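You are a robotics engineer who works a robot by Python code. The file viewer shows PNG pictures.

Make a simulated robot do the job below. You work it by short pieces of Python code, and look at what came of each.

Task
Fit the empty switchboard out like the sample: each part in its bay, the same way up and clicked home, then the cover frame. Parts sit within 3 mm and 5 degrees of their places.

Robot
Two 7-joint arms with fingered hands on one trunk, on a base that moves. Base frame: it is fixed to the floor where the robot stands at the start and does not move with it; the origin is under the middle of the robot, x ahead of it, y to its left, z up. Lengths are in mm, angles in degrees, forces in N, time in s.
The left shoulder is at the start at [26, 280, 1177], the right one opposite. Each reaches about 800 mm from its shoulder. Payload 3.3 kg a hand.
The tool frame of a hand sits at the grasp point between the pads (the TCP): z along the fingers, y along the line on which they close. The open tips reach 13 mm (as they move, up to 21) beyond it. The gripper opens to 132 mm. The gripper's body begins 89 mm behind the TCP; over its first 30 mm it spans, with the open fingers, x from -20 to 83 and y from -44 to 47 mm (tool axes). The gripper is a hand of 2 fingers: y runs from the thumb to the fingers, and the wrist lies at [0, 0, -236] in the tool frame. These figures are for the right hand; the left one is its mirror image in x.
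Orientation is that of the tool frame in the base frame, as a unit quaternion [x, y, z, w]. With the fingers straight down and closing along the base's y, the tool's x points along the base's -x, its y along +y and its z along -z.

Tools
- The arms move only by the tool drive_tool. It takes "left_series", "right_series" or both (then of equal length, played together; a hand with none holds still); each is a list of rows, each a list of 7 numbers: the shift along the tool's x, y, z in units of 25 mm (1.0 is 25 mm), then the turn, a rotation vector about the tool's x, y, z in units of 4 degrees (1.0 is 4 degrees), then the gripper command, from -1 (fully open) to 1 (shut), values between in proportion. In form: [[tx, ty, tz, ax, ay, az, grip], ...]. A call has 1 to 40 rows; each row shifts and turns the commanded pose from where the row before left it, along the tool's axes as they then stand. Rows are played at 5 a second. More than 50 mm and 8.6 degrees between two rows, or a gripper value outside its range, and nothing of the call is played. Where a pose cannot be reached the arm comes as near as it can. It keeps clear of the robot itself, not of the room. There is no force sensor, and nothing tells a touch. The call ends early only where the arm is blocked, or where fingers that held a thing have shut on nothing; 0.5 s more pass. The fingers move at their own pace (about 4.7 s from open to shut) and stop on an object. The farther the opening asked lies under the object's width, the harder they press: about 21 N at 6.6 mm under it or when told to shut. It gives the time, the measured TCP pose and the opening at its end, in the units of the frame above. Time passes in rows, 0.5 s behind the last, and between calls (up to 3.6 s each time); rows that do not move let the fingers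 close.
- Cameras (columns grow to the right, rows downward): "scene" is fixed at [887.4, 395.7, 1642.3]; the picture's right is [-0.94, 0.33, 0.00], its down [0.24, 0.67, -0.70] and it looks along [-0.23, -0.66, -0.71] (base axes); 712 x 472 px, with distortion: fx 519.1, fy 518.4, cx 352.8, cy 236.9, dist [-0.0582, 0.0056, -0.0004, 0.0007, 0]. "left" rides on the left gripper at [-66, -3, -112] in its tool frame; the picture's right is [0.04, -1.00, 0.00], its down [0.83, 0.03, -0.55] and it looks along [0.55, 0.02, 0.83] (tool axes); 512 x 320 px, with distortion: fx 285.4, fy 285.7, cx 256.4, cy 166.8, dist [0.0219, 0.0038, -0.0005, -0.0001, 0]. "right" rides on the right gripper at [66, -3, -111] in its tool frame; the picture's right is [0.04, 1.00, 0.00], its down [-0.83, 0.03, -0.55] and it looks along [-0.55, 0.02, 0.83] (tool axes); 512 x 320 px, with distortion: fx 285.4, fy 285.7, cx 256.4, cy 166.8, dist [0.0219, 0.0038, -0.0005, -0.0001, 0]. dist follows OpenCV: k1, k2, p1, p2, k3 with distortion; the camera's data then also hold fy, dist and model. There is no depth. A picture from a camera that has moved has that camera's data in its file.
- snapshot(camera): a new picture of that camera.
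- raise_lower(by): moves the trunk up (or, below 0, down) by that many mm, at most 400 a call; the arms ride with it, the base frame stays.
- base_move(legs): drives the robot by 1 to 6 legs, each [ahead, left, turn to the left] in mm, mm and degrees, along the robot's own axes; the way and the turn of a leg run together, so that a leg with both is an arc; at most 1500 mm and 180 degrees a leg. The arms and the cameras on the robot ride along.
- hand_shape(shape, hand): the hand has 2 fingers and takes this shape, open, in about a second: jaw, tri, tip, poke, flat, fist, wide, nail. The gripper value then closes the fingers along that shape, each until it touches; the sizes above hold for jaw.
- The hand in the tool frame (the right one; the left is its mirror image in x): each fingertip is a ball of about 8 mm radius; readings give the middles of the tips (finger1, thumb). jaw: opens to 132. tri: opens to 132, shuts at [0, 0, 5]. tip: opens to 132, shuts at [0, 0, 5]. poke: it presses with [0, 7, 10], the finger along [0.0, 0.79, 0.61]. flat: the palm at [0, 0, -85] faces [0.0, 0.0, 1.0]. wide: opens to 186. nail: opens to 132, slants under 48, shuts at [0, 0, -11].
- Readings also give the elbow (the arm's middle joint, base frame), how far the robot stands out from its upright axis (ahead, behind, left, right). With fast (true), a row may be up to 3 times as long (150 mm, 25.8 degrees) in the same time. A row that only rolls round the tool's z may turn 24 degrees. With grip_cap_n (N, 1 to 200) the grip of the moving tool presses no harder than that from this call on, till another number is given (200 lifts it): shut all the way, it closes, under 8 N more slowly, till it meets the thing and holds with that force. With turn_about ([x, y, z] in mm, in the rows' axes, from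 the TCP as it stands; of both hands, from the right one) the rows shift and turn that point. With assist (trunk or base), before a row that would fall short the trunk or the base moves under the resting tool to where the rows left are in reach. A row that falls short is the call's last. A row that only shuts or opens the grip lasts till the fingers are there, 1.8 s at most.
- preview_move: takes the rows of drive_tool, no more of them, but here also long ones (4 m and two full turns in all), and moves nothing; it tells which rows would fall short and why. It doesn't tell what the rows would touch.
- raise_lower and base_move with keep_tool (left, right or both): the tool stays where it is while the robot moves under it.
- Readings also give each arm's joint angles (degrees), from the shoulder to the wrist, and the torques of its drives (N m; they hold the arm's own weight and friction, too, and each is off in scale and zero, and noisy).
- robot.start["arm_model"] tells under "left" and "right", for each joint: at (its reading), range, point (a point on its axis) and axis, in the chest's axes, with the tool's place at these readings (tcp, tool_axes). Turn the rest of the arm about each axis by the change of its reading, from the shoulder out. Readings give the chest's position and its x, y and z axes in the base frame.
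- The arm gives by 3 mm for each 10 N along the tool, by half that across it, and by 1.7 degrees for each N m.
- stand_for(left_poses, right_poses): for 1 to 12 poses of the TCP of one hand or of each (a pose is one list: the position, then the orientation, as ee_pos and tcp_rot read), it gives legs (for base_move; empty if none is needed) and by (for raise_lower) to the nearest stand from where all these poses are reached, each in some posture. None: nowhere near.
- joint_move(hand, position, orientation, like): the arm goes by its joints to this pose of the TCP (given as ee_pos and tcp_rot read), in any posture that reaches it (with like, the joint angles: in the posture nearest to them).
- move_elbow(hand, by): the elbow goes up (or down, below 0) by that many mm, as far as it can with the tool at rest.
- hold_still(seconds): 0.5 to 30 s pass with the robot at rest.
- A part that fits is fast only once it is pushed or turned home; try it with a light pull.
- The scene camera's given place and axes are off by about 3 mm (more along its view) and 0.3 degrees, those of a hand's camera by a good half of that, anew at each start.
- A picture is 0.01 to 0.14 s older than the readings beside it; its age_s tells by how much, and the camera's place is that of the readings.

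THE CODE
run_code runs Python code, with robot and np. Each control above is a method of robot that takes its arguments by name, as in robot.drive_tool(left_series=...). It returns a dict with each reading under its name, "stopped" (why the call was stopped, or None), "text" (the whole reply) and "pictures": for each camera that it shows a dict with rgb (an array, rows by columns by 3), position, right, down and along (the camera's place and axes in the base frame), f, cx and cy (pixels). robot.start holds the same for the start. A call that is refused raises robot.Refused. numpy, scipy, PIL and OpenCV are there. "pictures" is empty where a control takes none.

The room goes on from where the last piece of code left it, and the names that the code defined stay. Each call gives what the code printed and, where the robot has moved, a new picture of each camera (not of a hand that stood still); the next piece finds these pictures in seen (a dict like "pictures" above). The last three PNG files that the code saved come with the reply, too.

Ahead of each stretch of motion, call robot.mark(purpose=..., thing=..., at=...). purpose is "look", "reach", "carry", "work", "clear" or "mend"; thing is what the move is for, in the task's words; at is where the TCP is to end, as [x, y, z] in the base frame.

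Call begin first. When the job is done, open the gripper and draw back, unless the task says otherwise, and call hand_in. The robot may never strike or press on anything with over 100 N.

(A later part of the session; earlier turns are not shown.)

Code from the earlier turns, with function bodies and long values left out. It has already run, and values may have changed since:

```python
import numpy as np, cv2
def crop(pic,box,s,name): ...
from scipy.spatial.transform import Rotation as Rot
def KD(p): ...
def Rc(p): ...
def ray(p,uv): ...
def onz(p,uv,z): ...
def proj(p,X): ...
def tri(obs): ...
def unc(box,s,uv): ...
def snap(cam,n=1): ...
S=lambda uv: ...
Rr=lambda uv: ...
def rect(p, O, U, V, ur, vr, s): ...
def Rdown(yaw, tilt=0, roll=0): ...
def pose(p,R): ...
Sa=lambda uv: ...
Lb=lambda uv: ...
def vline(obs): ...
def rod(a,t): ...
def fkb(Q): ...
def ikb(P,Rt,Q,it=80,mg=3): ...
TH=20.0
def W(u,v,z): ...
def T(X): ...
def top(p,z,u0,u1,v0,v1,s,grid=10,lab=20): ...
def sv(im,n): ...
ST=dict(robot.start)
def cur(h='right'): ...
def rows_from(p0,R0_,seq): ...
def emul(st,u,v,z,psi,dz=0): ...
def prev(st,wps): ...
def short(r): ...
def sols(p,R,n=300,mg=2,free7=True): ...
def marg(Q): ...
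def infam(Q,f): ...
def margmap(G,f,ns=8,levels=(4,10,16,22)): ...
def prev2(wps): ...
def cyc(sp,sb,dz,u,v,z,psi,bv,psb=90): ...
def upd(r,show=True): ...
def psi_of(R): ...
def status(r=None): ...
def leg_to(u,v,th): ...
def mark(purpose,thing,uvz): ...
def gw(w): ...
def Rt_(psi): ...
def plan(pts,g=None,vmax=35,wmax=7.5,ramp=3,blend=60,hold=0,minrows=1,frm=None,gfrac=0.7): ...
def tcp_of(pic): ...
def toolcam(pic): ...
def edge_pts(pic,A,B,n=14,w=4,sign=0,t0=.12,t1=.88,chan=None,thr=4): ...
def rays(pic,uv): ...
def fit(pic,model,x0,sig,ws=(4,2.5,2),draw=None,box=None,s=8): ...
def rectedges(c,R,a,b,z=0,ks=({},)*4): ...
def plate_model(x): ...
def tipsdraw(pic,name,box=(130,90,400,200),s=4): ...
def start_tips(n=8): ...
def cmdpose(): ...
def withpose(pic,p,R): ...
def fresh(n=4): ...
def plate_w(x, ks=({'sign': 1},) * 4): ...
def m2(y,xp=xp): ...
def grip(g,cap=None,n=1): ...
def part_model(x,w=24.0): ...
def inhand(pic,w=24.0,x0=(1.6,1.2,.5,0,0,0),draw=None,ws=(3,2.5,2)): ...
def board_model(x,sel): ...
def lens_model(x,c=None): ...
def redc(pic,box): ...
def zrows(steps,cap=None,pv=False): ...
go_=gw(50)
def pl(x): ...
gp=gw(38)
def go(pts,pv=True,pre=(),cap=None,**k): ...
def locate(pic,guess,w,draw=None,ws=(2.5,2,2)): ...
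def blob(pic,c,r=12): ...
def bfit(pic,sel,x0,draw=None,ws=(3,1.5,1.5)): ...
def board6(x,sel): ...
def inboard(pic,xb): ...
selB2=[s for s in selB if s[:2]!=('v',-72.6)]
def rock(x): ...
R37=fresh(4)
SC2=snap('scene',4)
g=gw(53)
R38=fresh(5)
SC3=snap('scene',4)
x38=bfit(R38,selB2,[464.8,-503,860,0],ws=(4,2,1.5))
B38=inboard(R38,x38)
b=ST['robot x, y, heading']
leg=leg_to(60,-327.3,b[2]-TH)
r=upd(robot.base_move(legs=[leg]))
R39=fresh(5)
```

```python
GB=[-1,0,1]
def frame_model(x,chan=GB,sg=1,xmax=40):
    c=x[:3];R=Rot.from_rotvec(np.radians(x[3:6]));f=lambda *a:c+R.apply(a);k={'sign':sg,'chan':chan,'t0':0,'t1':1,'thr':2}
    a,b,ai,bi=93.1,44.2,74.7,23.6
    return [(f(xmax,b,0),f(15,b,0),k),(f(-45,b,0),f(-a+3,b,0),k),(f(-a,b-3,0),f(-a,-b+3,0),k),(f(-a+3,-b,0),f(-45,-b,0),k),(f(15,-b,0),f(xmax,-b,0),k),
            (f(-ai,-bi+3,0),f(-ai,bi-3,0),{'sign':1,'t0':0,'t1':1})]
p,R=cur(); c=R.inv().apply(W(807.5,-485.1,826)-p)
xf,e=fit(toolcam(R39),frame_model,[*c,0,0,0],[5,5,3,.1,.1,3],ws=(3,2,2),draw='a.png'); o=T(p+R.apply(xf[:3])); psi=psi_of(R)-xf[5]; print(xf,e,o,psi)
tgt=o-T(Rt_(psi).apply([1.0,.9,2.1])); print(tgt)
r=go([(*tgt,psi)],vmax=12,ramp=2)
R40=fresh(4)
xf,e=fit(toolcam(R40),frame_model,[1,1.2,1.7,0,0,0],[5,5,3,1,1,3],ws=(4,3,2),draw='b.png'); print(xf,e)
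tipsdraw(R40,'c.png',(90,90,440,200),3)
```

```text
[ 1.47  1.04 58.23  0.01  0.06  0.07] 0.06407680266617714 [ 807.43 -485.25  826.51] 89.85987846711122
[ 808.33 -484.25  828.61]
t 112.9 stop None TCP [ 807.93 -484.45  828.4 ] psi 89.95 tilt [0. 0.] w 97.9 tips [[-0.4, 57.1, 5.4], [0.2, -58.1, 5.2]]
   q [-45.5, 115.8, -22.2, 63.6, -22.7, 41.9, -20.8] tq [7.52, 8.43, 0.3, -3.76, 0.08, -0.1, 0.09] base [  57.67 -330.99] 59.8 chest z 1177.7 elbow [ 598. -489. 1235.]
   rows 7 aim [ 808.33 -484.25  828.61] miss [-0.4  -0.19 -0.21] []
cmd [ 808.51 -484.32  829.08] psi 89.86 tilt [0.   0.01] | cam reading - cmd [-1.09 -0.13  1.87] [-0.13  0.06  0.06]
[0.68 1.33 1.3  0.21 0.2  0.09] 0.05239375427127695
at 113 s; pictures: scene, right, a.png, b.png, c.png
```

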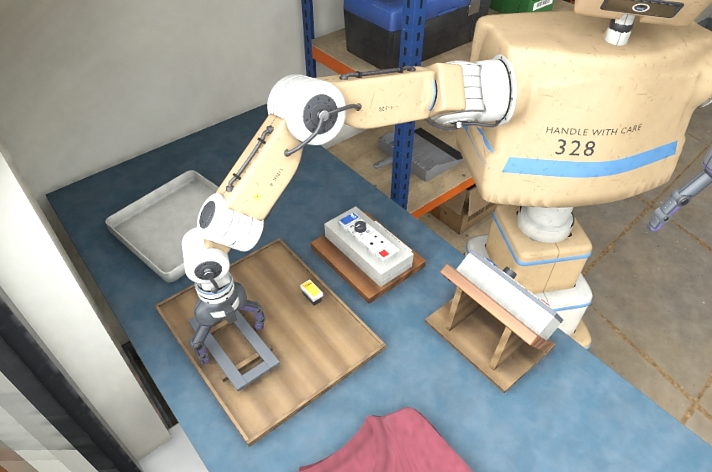

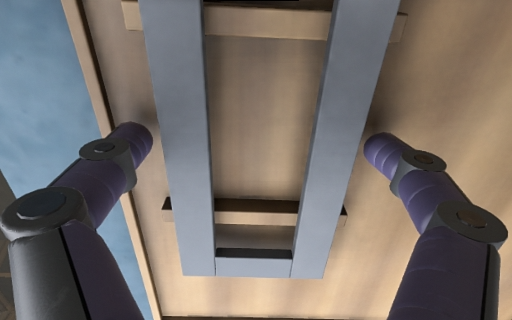

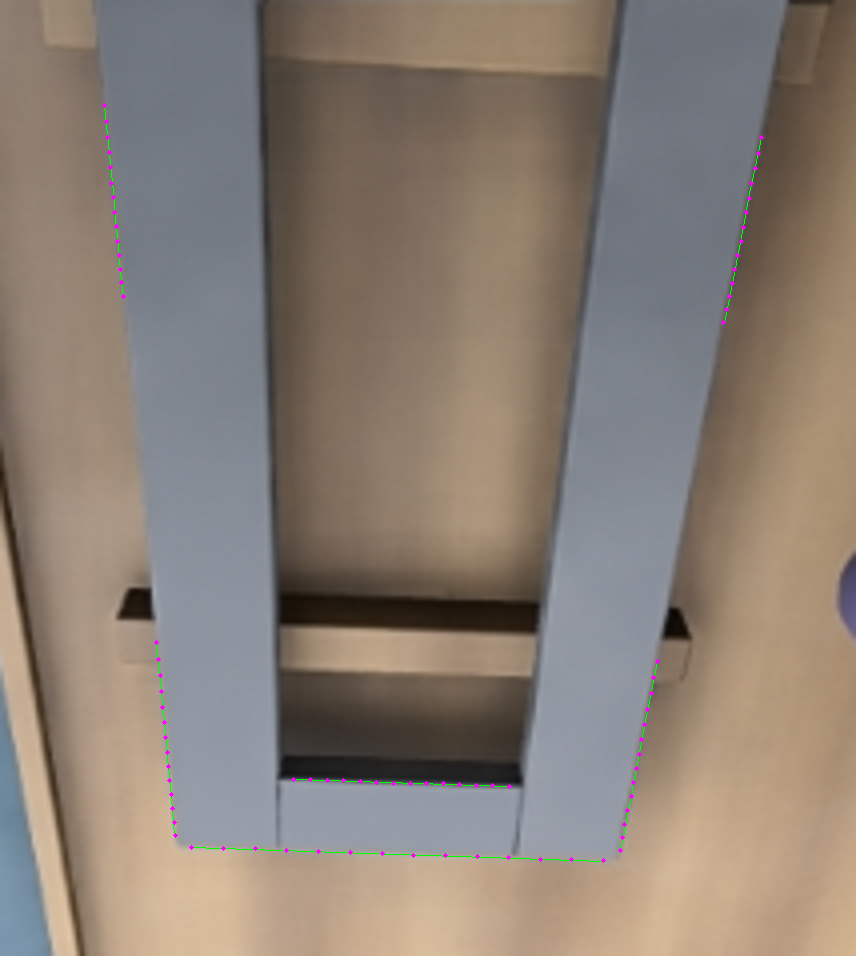

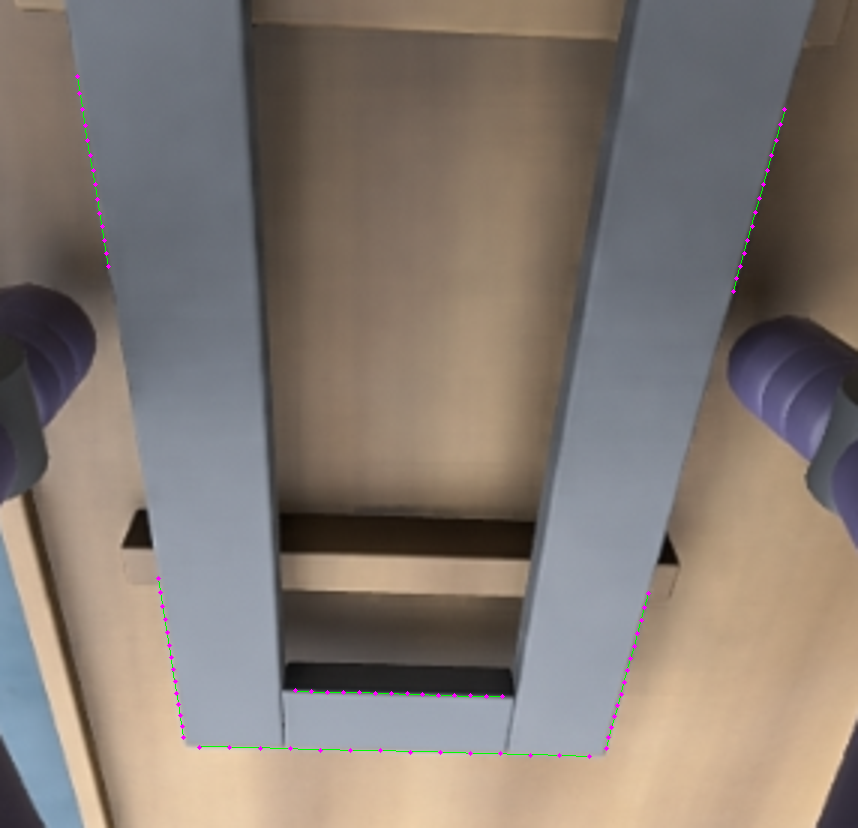

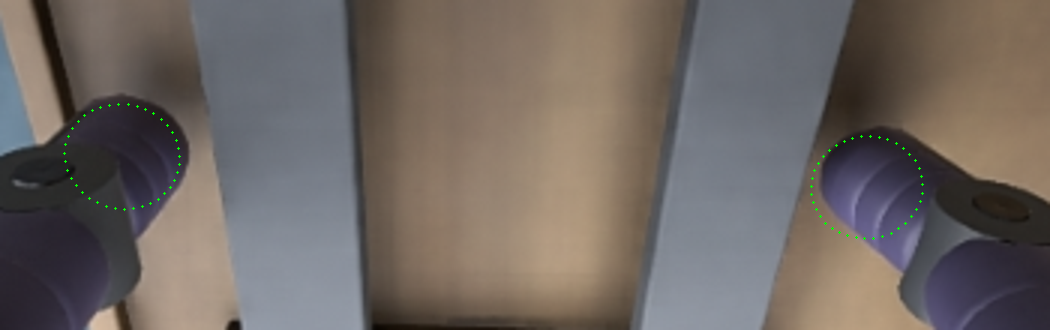

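```python
r=grip(1.0,14,2)
R41=fresh(3); xf,e=fit(toolcam(R41),frame_model,xf,[5,5,3,3,3,3],ws=(4,3,2)); print(xf,e)
if 80<ST['right_grip_width']<90:
    mark('carry','cover frame',(465.5,-502,872))
    t=T(cur()[0]); r=go([(t[0],t[1],t[2]+25,psi)],vmax=9,ramp=1)
    R42=fresh(3); xf,e=fit(toolcam(R42),frame_model,xf,[5,5,3,3,6,3],ws=(6,4,3,2),draw='a.png'); print(xf,e)
```

```text
t 114.3 stop None TCP [ 807.99 -484.57  828.7 ] psi 89.95 tilt [0. 0.] w 80.9 tips [[0.5, 47.0, 4.9], [-0.3, -51.2, 4.3]]
   q [-45.2, 115.8, -22.3, 63.7, -22.7, 41.8, -20.8] tq [7.77, 9.07, 0.46, -3.34, -0.02, -0.06, 0.11] base [  57.67 -330.99] 59.8 chest z 1177.7 elbow [ 600. -487. 1236.]
cmd [ 808.41 -484.13  828.38] psi 89.86 tilt [-0.02  0.  ] | cam reading - cmd [-0.92 -0.44  2.99] [0.   0.03 0.08]
[ 0.43 -0.67  1.45 -0.19  0.25  0.07] 0.05979338910380268
t 115.4 stop None TCP [ 810.15 -482.16  853.3 ] psi 89.95 tilt [0. 0.] w 79.9 tips [[0.1, 47.7, 5.5], [-0.3, -51.2, 4.3]]
   q [-39.0, 117.7, -26.6, 65.4, -25.0, 43.3, -21.9] tq [7.33, 10.18, 0.74, -3.93, 0.03, 0.02, 0.14] base [  57.67 -330.99] 59.8 chest z 1177.7 elbow [ 597. -488. 1254.]
   rows 4 aim [ 808.41 -484.13  853.38] miss [ 1.73  1.97 -0.08] []
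cmd [ 808.27 -484.24  853.68] psi 89.87 tilt [-0.02  0.02] | cam reading - cmd [0.44 1.48 0.04] [-0.1   0.    0.12]
[ 0.39 -0.4   1.54 -0.17  0.15  0.06] 0.04593799771595869
at 115 s; pictures: scene, right, a.png
```

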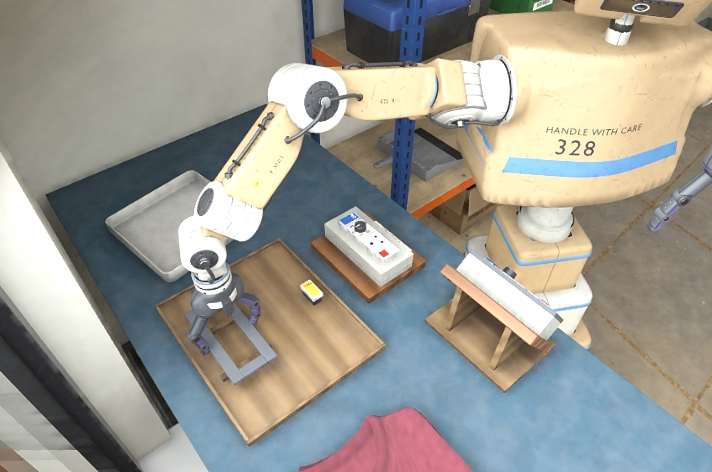

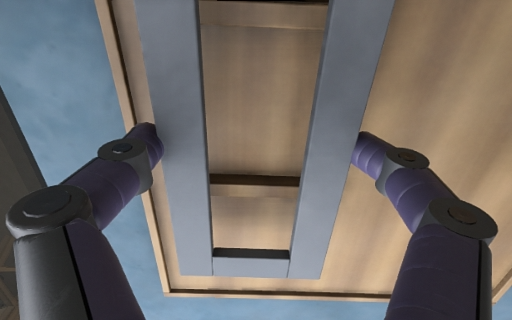

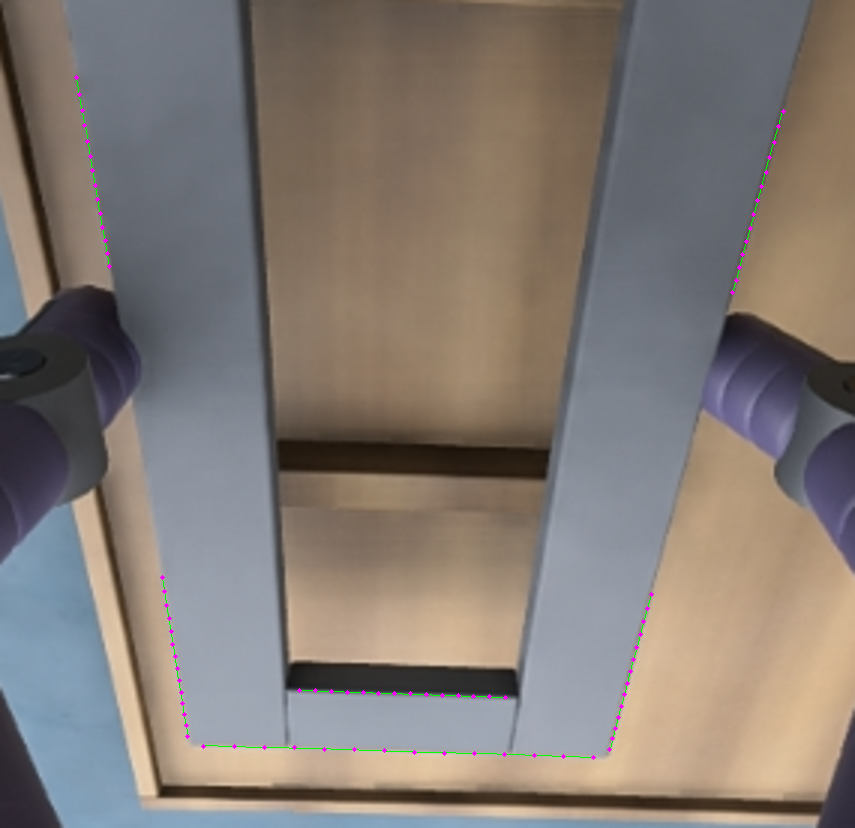

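```python
r=go([(800,-485,900,89.9),(553,-505,903,89.9)],vmax=26,ramp=3,blend=30)
if r is not None:
    R43=fresh(2); xf,e=fit(toolcam(R43),frame_model,xf,[5,5,3,3,6,3],ws=(4,3,2)); print(xf,e)
    if abs(xf[4])<4:
        b=ST['robot x, y, heading']; leg=leg_to(-30,-328.5,b[2]-TH); print(leg)
        r=upd(robot.base_move(legs=[leg])); print(r['text'].split('\n')[-1])
        R44=fresh(5); SC3=snap('scene',6); crop(SC3,(305,180,425,300),8,'c.png')
        sv(top(R44,869.2,405,525,-570,-380,6,5,10),'a.png')
```

```text
t 119.6 stop None TCP [ 554.54 -505.23  902.1 ] psi 89.95 tilt [0. 0.] w 79.8 tips [[0.1, 47.7, 5.5], [-0.3, -51.2, 4.3]]
   q [14.0, 140.9, -67.3, 139.9, -25.8, 6.5, -13.8] tq [0.07, 7.91, 0.75, -0.66, -0.03, -0.08, 0.1] base [  57.67 -330.99] 59.8 chest z 1177.0 elbow [ 476. -577. 1384.]
   rows 15 aim [ 553. -505.  903.] miss [ 1.54 -0.23 -0.9 ] []
cmd [ 553.06 -505.13  903.02] psi 89.89 tilt [-0.01  0.01] | cam reading - cmd [1.84 1.15 0.74] [-0.15 -0.03  0.19]
[ 0.45 -0.52  1.64 -0.33 -0.01  0.04] 0.08227631935853949
[-41.95267576875713, 77.02532121972465, 0.0]
t 121.1 stop None TCP [ 465.63 -504.8   902.7 ] psi 89.79 tilt [-0.09 -0.07] w 79.8 tips [[0.1, 47.7, 5.5], [-0.3, -51.2, 4.3]]
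   q [14.1, 141.0, -67.3, 140.1, -25.8, 6.5, -13.8] tq [0.06, 7.5, 0.72, -0.94, 0.0, 0.04, 0.06] base [ -27.74 -325.33] 59.8 chest z 1176.9 elbow [ 385. -576. 1385.]
chest axes: [[0.1774, 0.9836, -0.032], [-0.9841, 0.1775, 0.0017], [0.0073, 0.0312, 0.9995]]
cmd [ 465.02 -504.84  902.35] psi 89.80 tilt [0.05 0.06] | cam reading - cmd [-0.97  0.66  1.97] [-0.06  0.05  0.11]
at 121 s; pictures: scene, right, left, c.png, a.png
```

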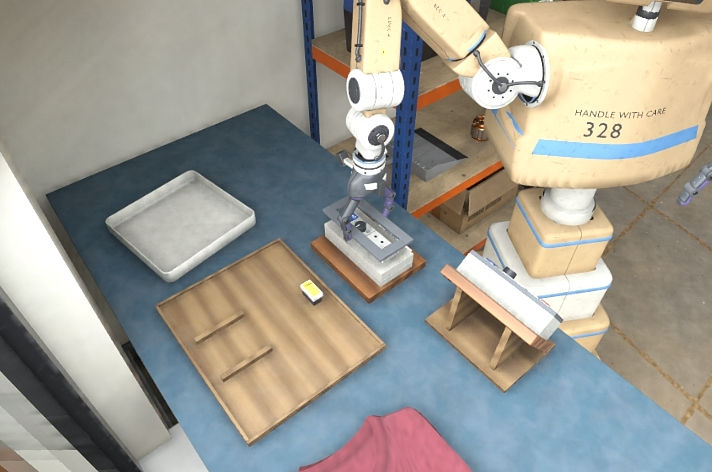

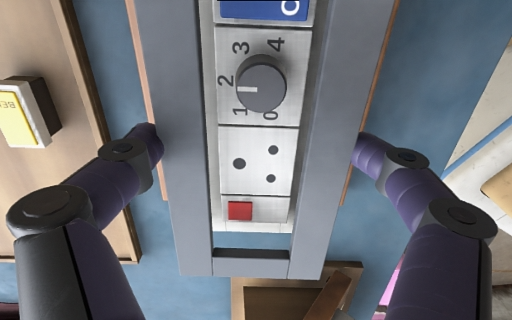

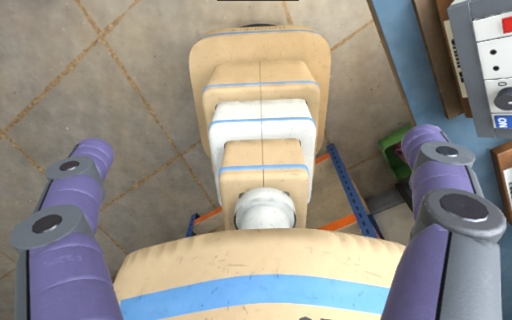

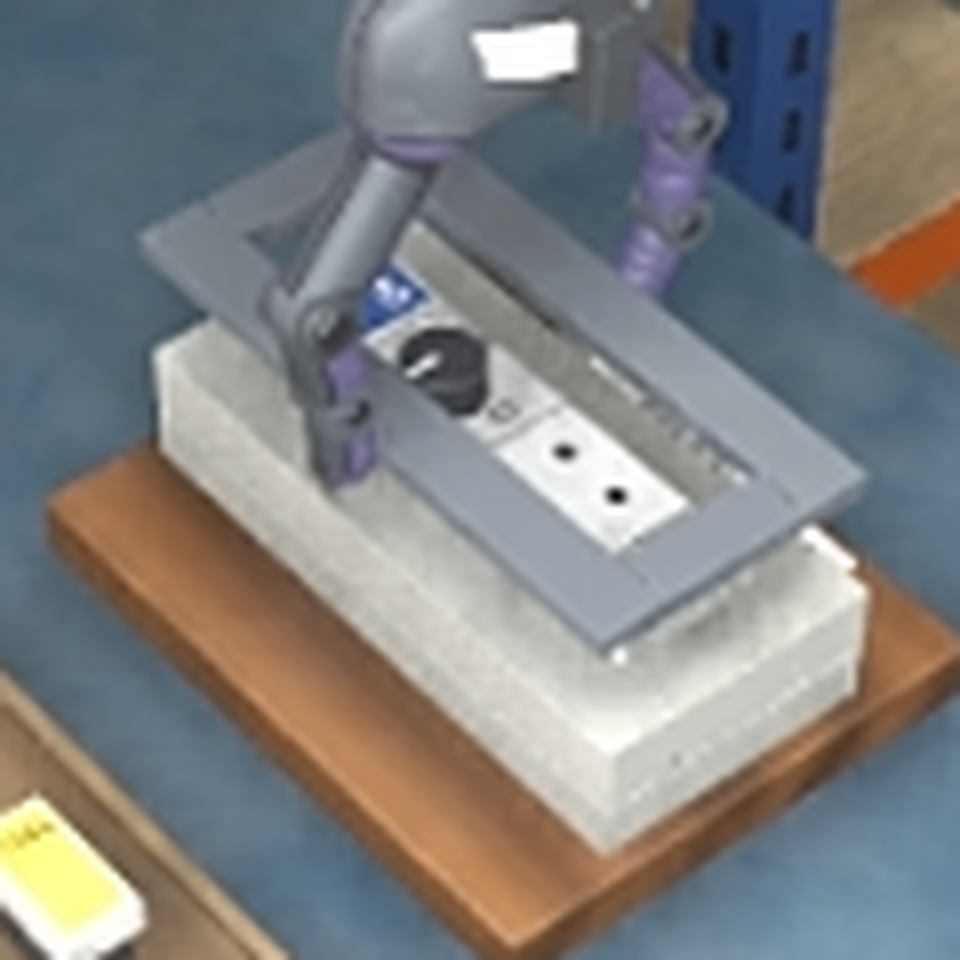

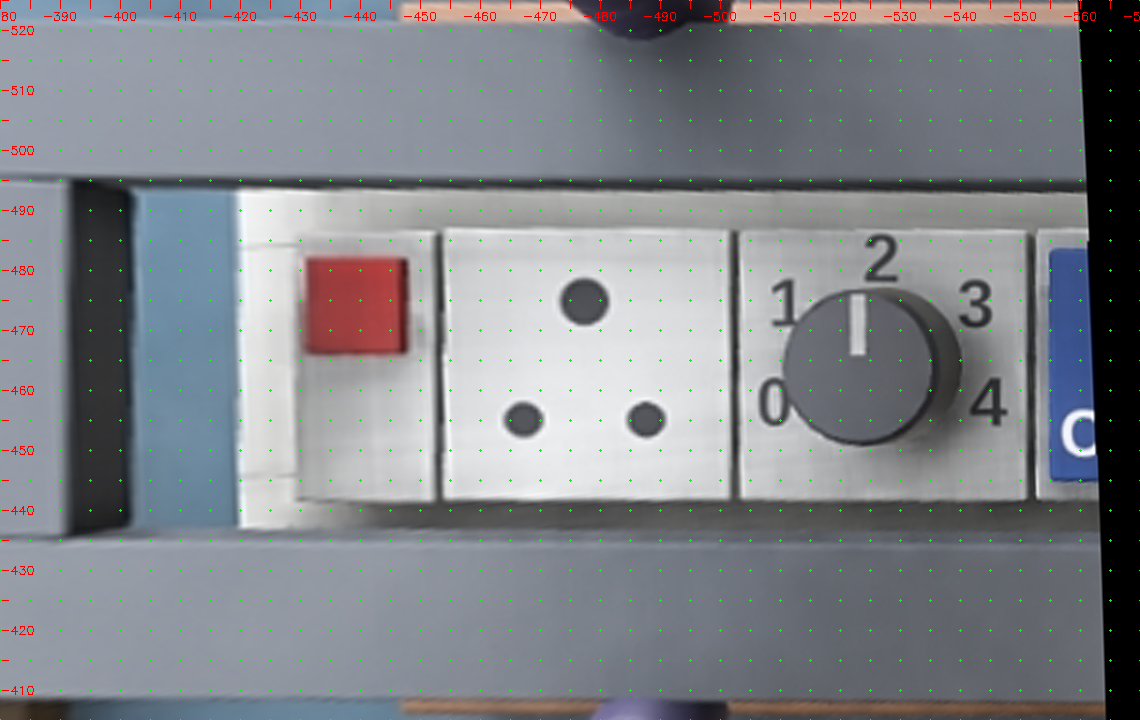

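```python
selP=[('u',22.5,-45,-4,0),('u',22.5,4,45,0),('u',-22.5,-45,-4,0),('u',-22.5,4,45,0),('v',.65,-19,19,1),('v',-.65,-19,19,-1),('v',50.1,-19,19,1),('v',48.6,-19,19,-1)]
selP=[(a,b,c,d,-e) for a,b,c,d,e in selP]
def frame_in(x):
    c=x[:3];R=Rot.from_rotvec(np.radians(x[3:6]));f=lambda *a:c+R.apply(a);k={'sign':0,'chan':GB,'t0':0,'t1':1,'thr':2}
    a,b,ai,bi=93.1,44.2,74.7,23.6
    return [(f(40,b,0),f(15,b,0),k),(f(-45,b,0),f(-a+3,b,0),k),(f(-a,b-3,0),f(-a,-b+3,0),k),(f(-a+3,-b,0),f(-45,-b,0),k),(f(15,-b,0),f(40,-b,0),k),(f(-ai,-bi+3,0),f(-ai,bi-3,0),{'sign':1,'t0':0,'t1':1})]
def check(pic,x0,d1=None,d2=None):
    best=min([fit(pic,lambda x:board_model(x,[(a,b,c,d,s*e) for a,b,c,d,e in selP]),x0,[5,5,3,3],ws=(2.5,2,1.5))+(s,) for s in (1,-1)],key=lambda t:t[1])
    xp,e=fit(pic,lambda x:board_model(x,[(a,b,c,d,best[2]*e) for a,b,c,d,e in selP]),x0,[5,5,3,3],ws=(2.5,2,1.5),draw=d1)
    xq,e2=fit(toolcam(pic),frame_in,xf,[5,5,3,3,6,3],ws=(2,1.5,1.5),draw=d2); p,R=pic['tcp']
    err=T(p+R.apply(xq[:3]))-xp[:3]; print('plates',xp,round(e,2),'frame',xq,round(e2,2),'frame top - plates',err,'yaw diff %.2f'%(psi_of(R)-90-xq[5]-xp[3])); return xp,err
xp,err=check(R44,[464.2,-502.4,869.2,0],'a.png')
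t=T(cur()[0])-[err[0],err[1]+.1,0]
r=go([(t[0],t[1],893,89.9),(t[0],t[1],880.5,89.9)],vmax=7,ramp=1,blend=4)
R45=fresh(5); xp,err=check(R45,xp,'a.png','b.png')
SC3=snap('scene',4); crop(SC3,(305,180,425,300),8,'c.png')
```

```text
plates [ 464.31 -502.55  869.39   -0.11] 0.1 frame [ 0.68 -0.49  1.55 -0.41 -0.09  0.02] 0.06 frame top - plates [ 1.19 -2.97 31.41] yaw diff -0.11
t 122.5 stop None TCP [ 464.96 -502.85  879.9 ] psi 89.79 tilt [-0.23  0.12] w 79.8 tips [[0.1, 47.7, 5.5], [-0.3, -51.2, 4.3]]
   q [12.9, 135.8, -68.0, 139.4, -25.7, 1.7, -13.6] tq [0.11, 8.47, 1.08, -0.51, -0.1, -0.16, 0.13] base [ -27.33 -325.37] 59.8 chest z 1176.7 elbow [ 408. -578. 1366.]
   rows 5 aim [ 463.83 -501.97  880.5 ] miss [ 1.13 -0.88 -0.6 ] []
cmd [ 463.65 -502.03  880.85] psi 89.92 tilt [-0.01 -0.  ] | cam reading - cmd [ 0.77  0.53 -0.53] [-0.1  -0.02  0.23]
plates [ 464.12 -502.77  870.02   -0.02] 0.12 frame [ 0.6  -0.58  1.64 -0.56 -0.19  0.01] 0.07 frame top - plates [0.1  0.14 9.19] yaw diff -0.07
at 122 s; pictures: scene, right, a.png, b.png, c.png
```

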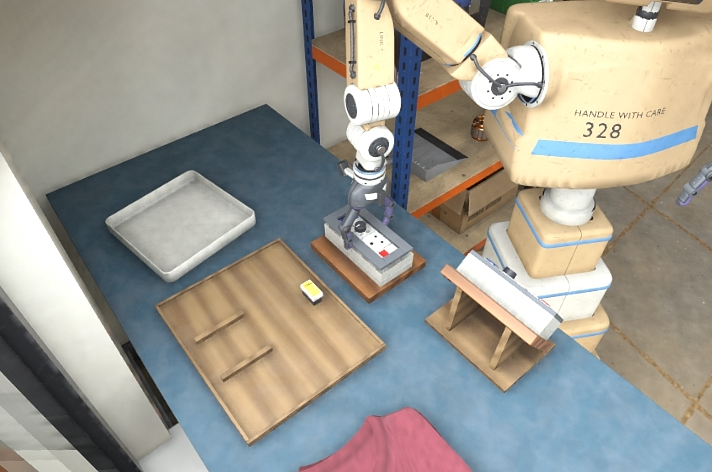

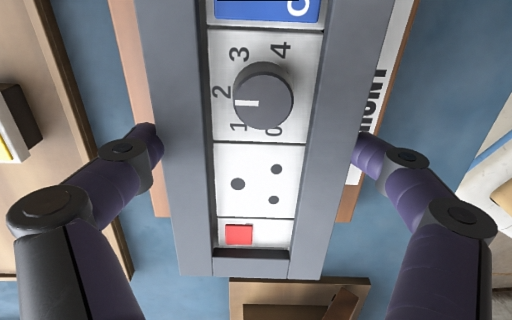

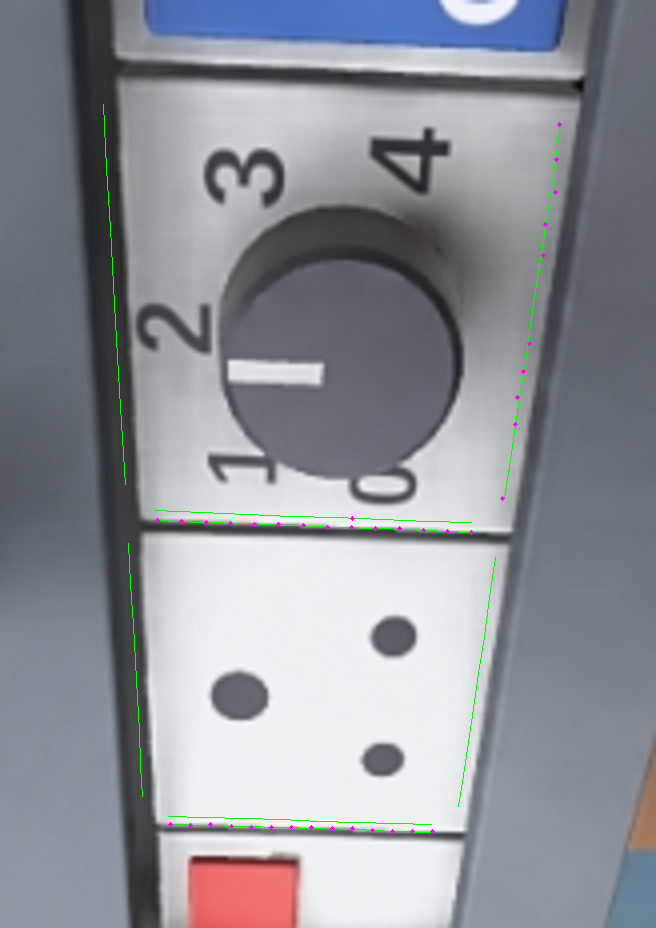

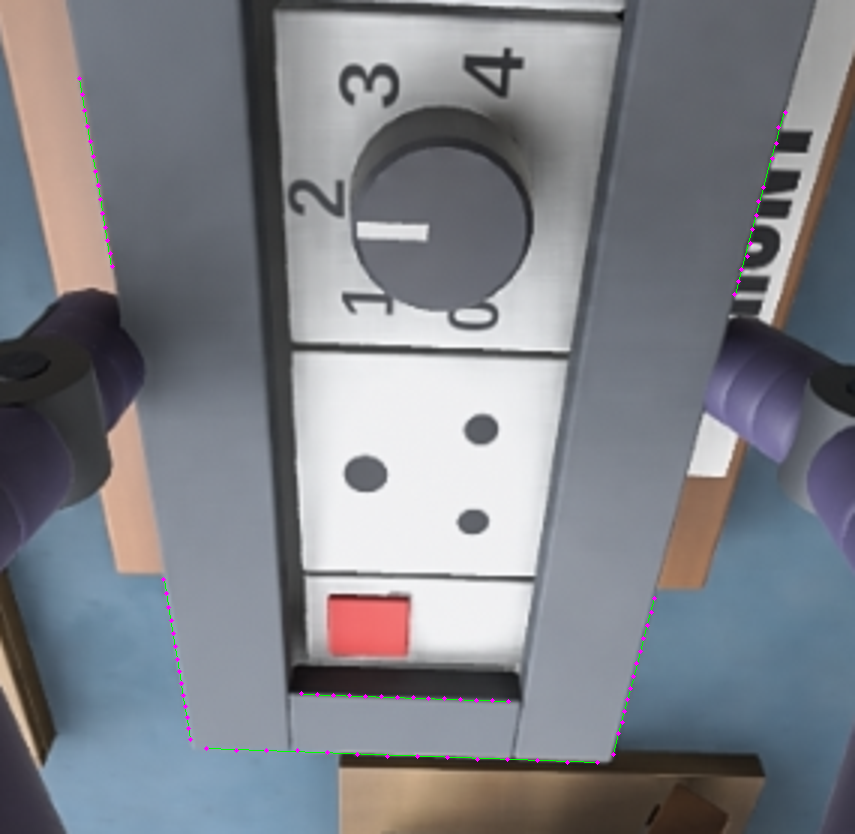

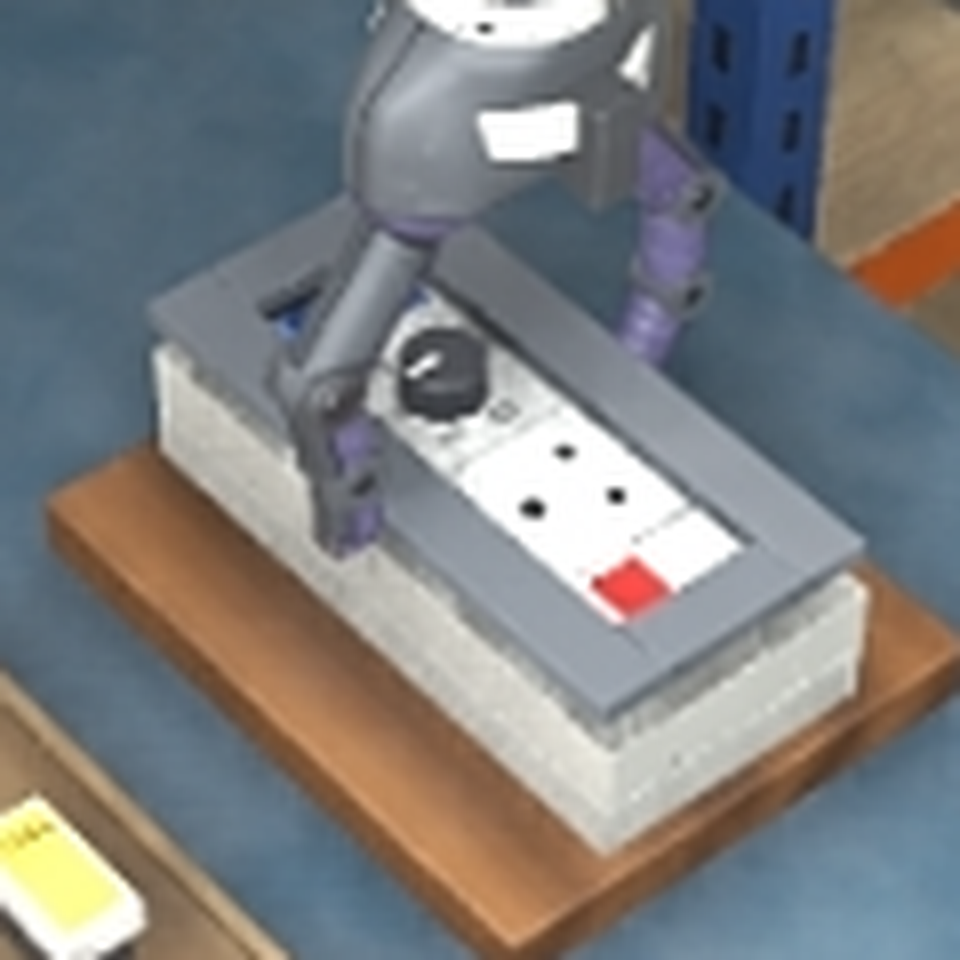

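```python
def check(pic,x0,d1=None,d2=None,s=1):
    xp,e=fit(pic,lambda x:board_model(x,[(a,b,c,d,s*e) for a,b,c,d,e in selP]),x0,[5,5,3,3],ws=(2.5,2,1.5),draw=d1)
    xq,e2=fit(toolcam(pic),frame_in,xf,[5,5,3,3,6,3],ws=(3,2,1.5),draw=d2); p,R=pic['tcp']
    err=T(p+R.apply(xq[:3]))-xp[:3]; print('plates',xp,round(e,2),'frame',xq,round(e2,2),'frame top - plates',err,'yaw diff %.2f'%(psi_of(R)-90-xq[5]-xp[3])); return xp,err
check(R45,[462.6,-501.9,869.5,0],'a.png',s=1);check(R45,[462.6,-501.9,869.5,0],'b.png',s=-1)
sv(top(R45,869.5,425,500,-560,-410,7,5,10),'c.png')
```

```text
plates [ 462.62 -501.41  870.15   -0.02] 0.12 frame [ 0.6  -0.58  1.64 -0.56 -0.19  0.01] 0.07 frame top - plates [ 1.61 -1.22  9.06] yaw diff -0.07
plates [ 462.62 -502.78  870.03   -0.02] 0.1 frame [ 0.6  -0.58  1.64 -0.56 -0.19  0.01] 0.07 frame top - plates [1.6  0.15 9.18] yaw diff -0.06
at 122 s; pictures: a.png, b.png, c.png
```

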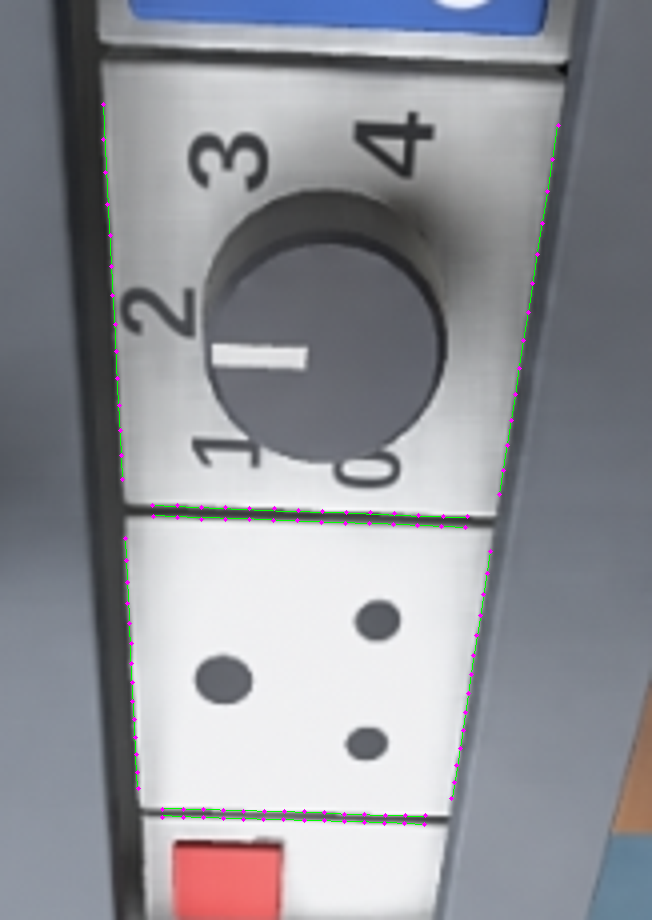

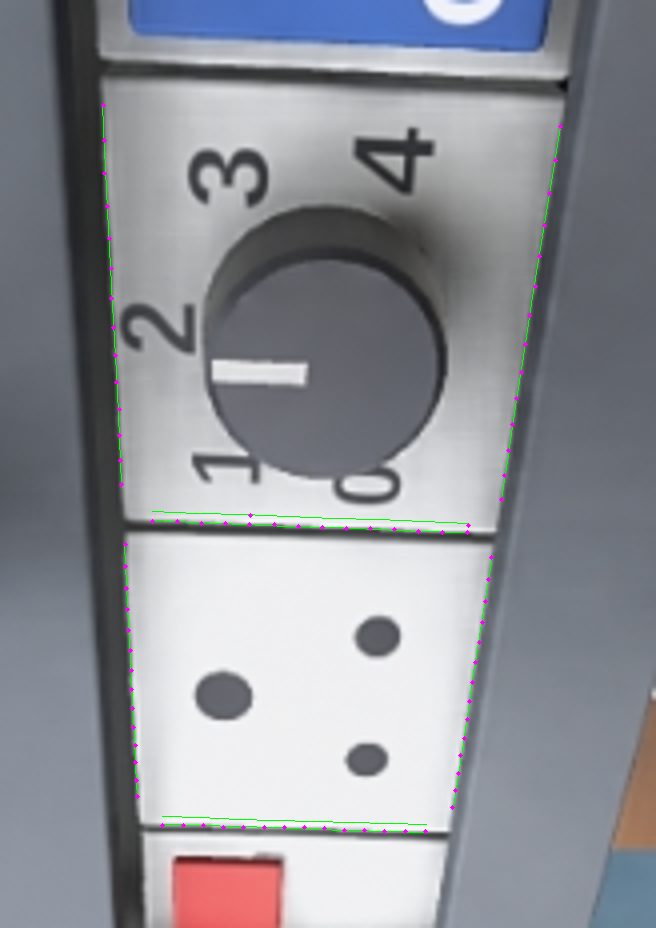

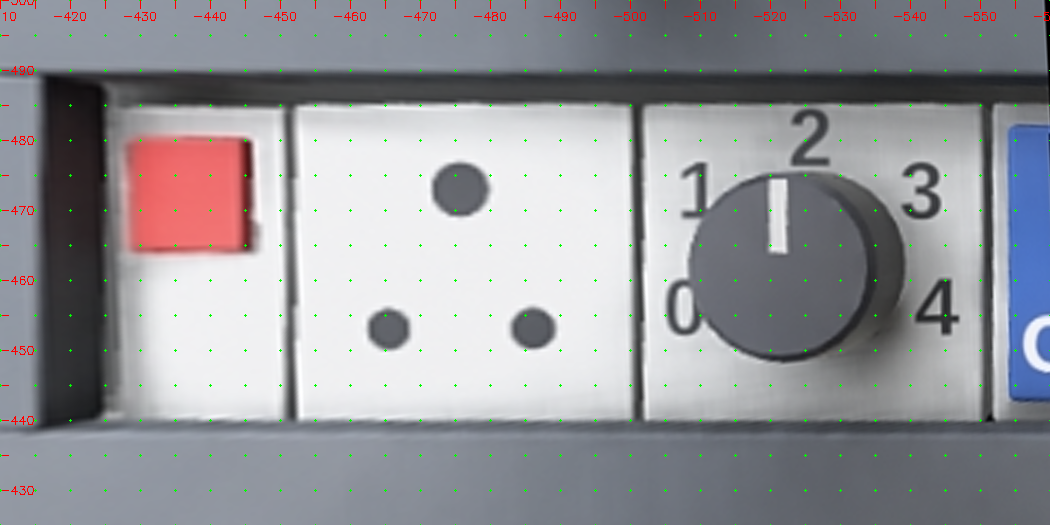

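```python
r=zrows([(-.8,.65,0,1),(-.7,.55,-.3,1)])
R46=fresh(4); xp,err=check(R46,[462.6,-501.4,870,0],'a.png')
if np.abs(err[:2]).max()<.8:
    r=zrows([(-.7*err[0],-.7*err[1],-1,1),(0,0,-2,1),(0,0,-2,1),(0,0,-2,1),(0,0,-2,1),(0,0,-1,1)])
    R47=fresh(4); xp,err=check(R47,xp,'a.png','b.png')
    SC3=snap('scene',4); crop(SC3,(305,180,425,300),8,'c.png')
```

```text
t 123.1 stop None TCP [ 462.24 -501.54  880.6 ] psi 89.79 tilt [-0.09 -0.07] w 79.8 tips [[0.1, 47.7, 5.5], [-0.3, -51.2, 4.3]]
   q [12.9, 136.0, -67.9, 140.0, -25.7, 1.3, -13.2] tq [1.1, 8.77, 0.92, 0.05, 0.09, -0.1, 0.08] base [ -27.43 -325.34] 59.8 chest z 1176.7 elbow [ 403. -578. 1368.]
   []
cmd [ 462.28 -500.91  880.52] psi 89.89 tilt [ 0.03 -0.01] | cam reading - cmd [-0.18 -0.14  1.41] [-0.09 -0.02  0.18]
plates [ 463.47 -501.7   869.9     0.04] 0.12 frame [ 0.65 -0.65  1.81 -0.66 -0.32 -0.06] 0.09 frame top - plates [-0.54  0.13  8.81] yaw diff -0.09
t 124.6 stop None TCP [ 463.61 -500.98  873.2 ] psi 89.79 tilt [0.09 0.07] w 79.8 tips [[0.1, 47.7, 5.5], [-0.3, -51.2, 4.3]]
   q [12.4, 134.2, -68.0, 139.4, -25.7, -0.2, -13.2] tq [-0.65, 6.45, 0.64, 0.26, 0.02, 0.16, 0.14] base [ -27.43 -325.34] 59.8 chest z 1178.1 elbow [ 411. -576. 1362.]
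   []
cmd [ 462.59 -501.02  870.52] psi 89.88 tilt [ 0.02 -0.  ] | cam reading - cmd [0.51 0.85 3.59] [ 0.05 -0.01  0.18]
plates [ 462.97 -497.03  867.07   -0.05] 0.1 frame [-7.46 -0.33  0.66  0.29  3.33 -0.01] 0.06 frame top - plates [-0.03  3.47  2.78] yaw diff -0.06
at 125 s; pictures: scene, right, a.png, b.png, c.png
```

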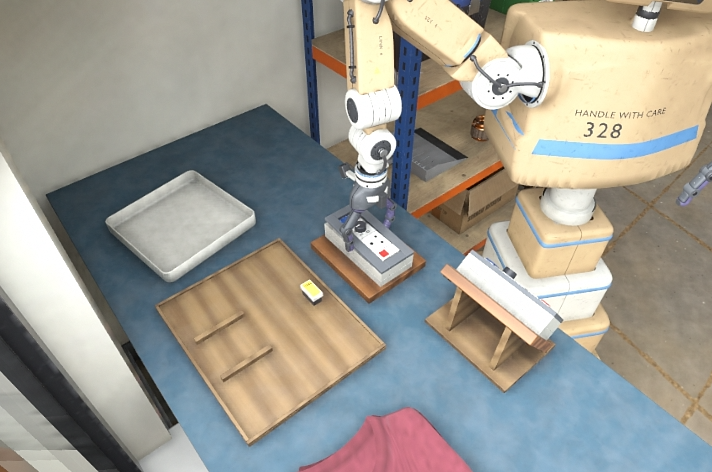

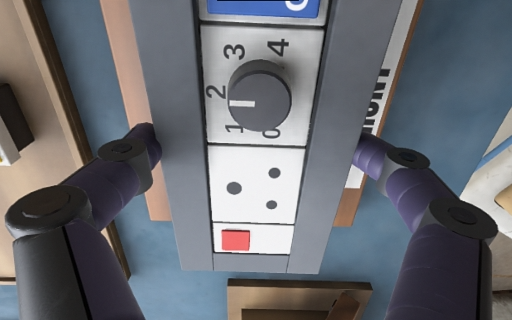

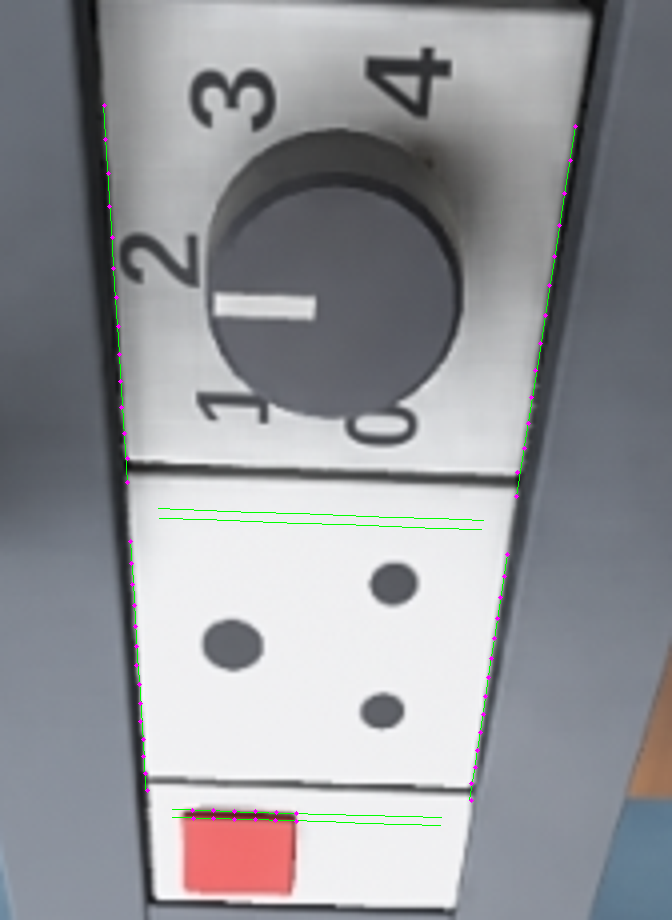

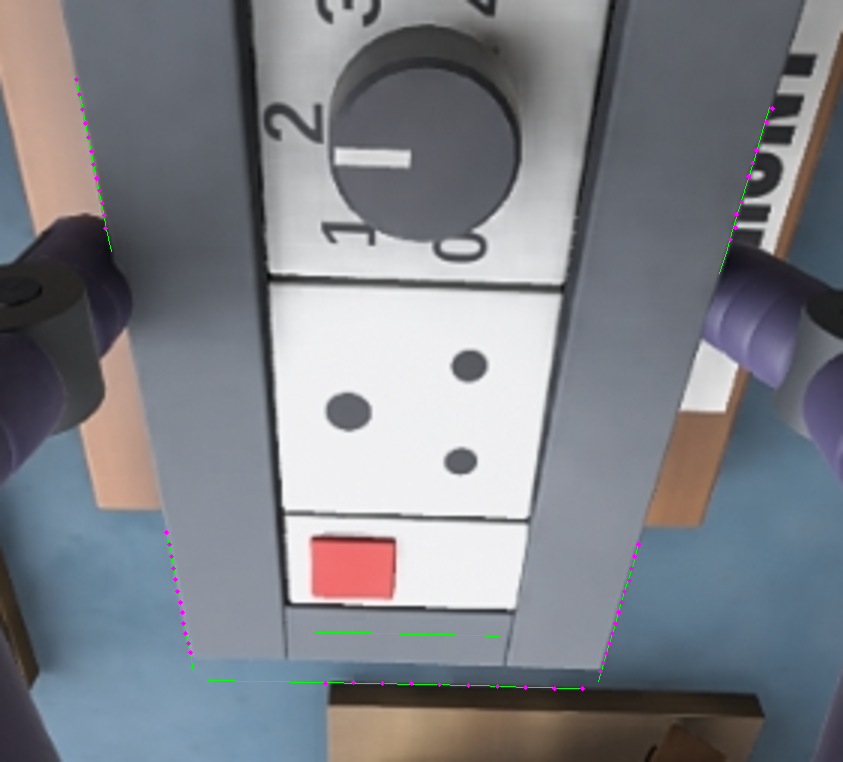

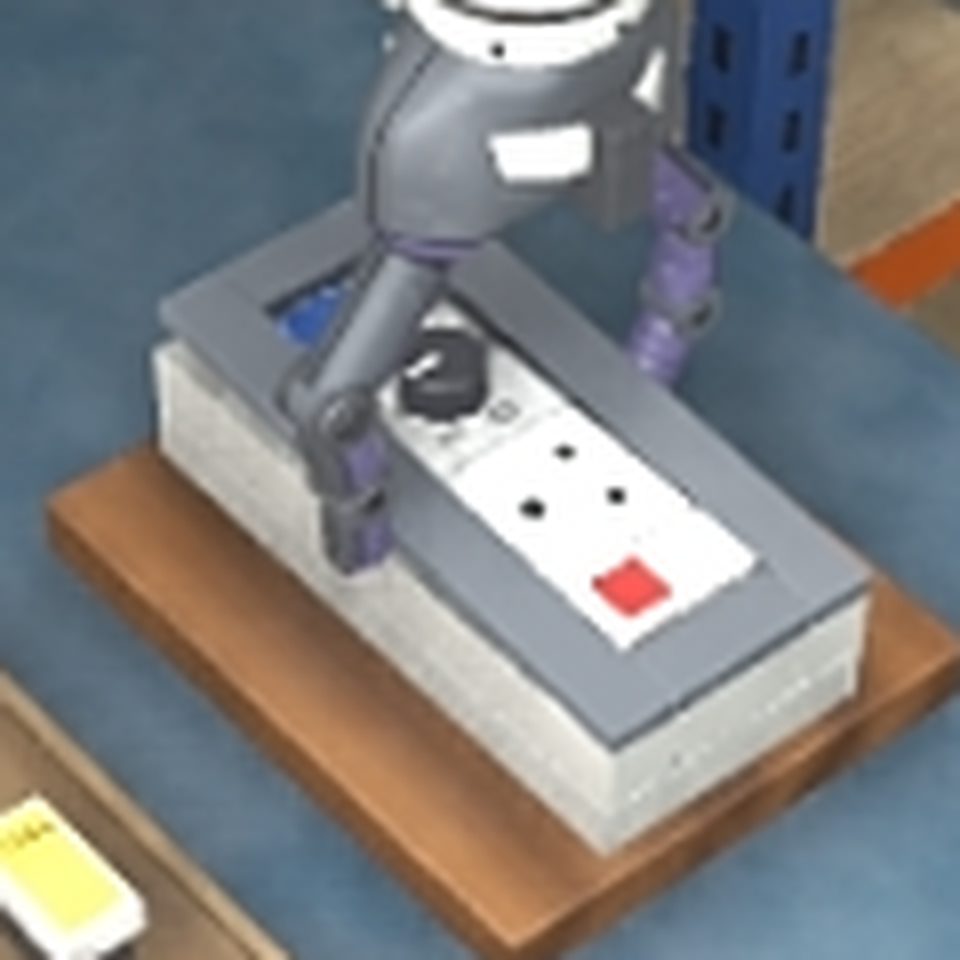

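```python
xp,e=fit(R47,lambda x:board_model(x,selP),[463,-502,867.2,0],[5,5,3,3],ws=(3,2,1.5)); print(xp,e)
xq,e2=fit(toolcam(R47),lambda x:frame_in(x)[:5],[.6,-.4,1.3,0,3.2,0],[5,5,3,3,6,3],ws=(3,2,1.5),draw='b.png'); print(xq,e2)
p,R=R47['tcp']; Rq=Rot.from_rotvec(np.radians(xq[3:]))
for a in [(-74.7,0,0),(-74.7,0,7),(0,0,0),(74.7,0,0),(74.7,0,7)]: print(a,T(p+R.apply(xq[:3]+Rq.apply(a)))-xp[:3])
crop(R47,(170,205,340,285),7,'a.png')
print(fit(B38,lambda x:[(W(18,x[0],9.2),W(-18,x[0],9.2),{}),(W(18,x[1],9.2),W(-18,x[1],9.2),{'sign':1}),(W(18,x[2],9.2),W(-18,x[2],9.2),{'sign':-1})],[-73.2,1.5,0.3],[2,2,2],ws=(1.5,1.5)))
```

```text
[ 462.97 -503.01  866.92   -0.1 ] 0.13232913036781066
[ 0.45 -0.45  0.15 -0.17  3.36  0.02] 0.06731406439705066
(-74.7, 0, 0) [ 0.26 76.1  -0.94]
(-74.7, 0, 7) [ 0.24 75.69 -7.93]
(0, 0, 0) [0.08 1.53 3.45]
(74.7, 0, 0) [ -0.1  -73.04   7.83]
(74.7, 0, 7) [ -0.12 -73.45   0.85]
(array([-73.16,   1.91,   0.22]), np.float64(0.11371260487166879))
at 125 s; pictures: b.png, a.png
```

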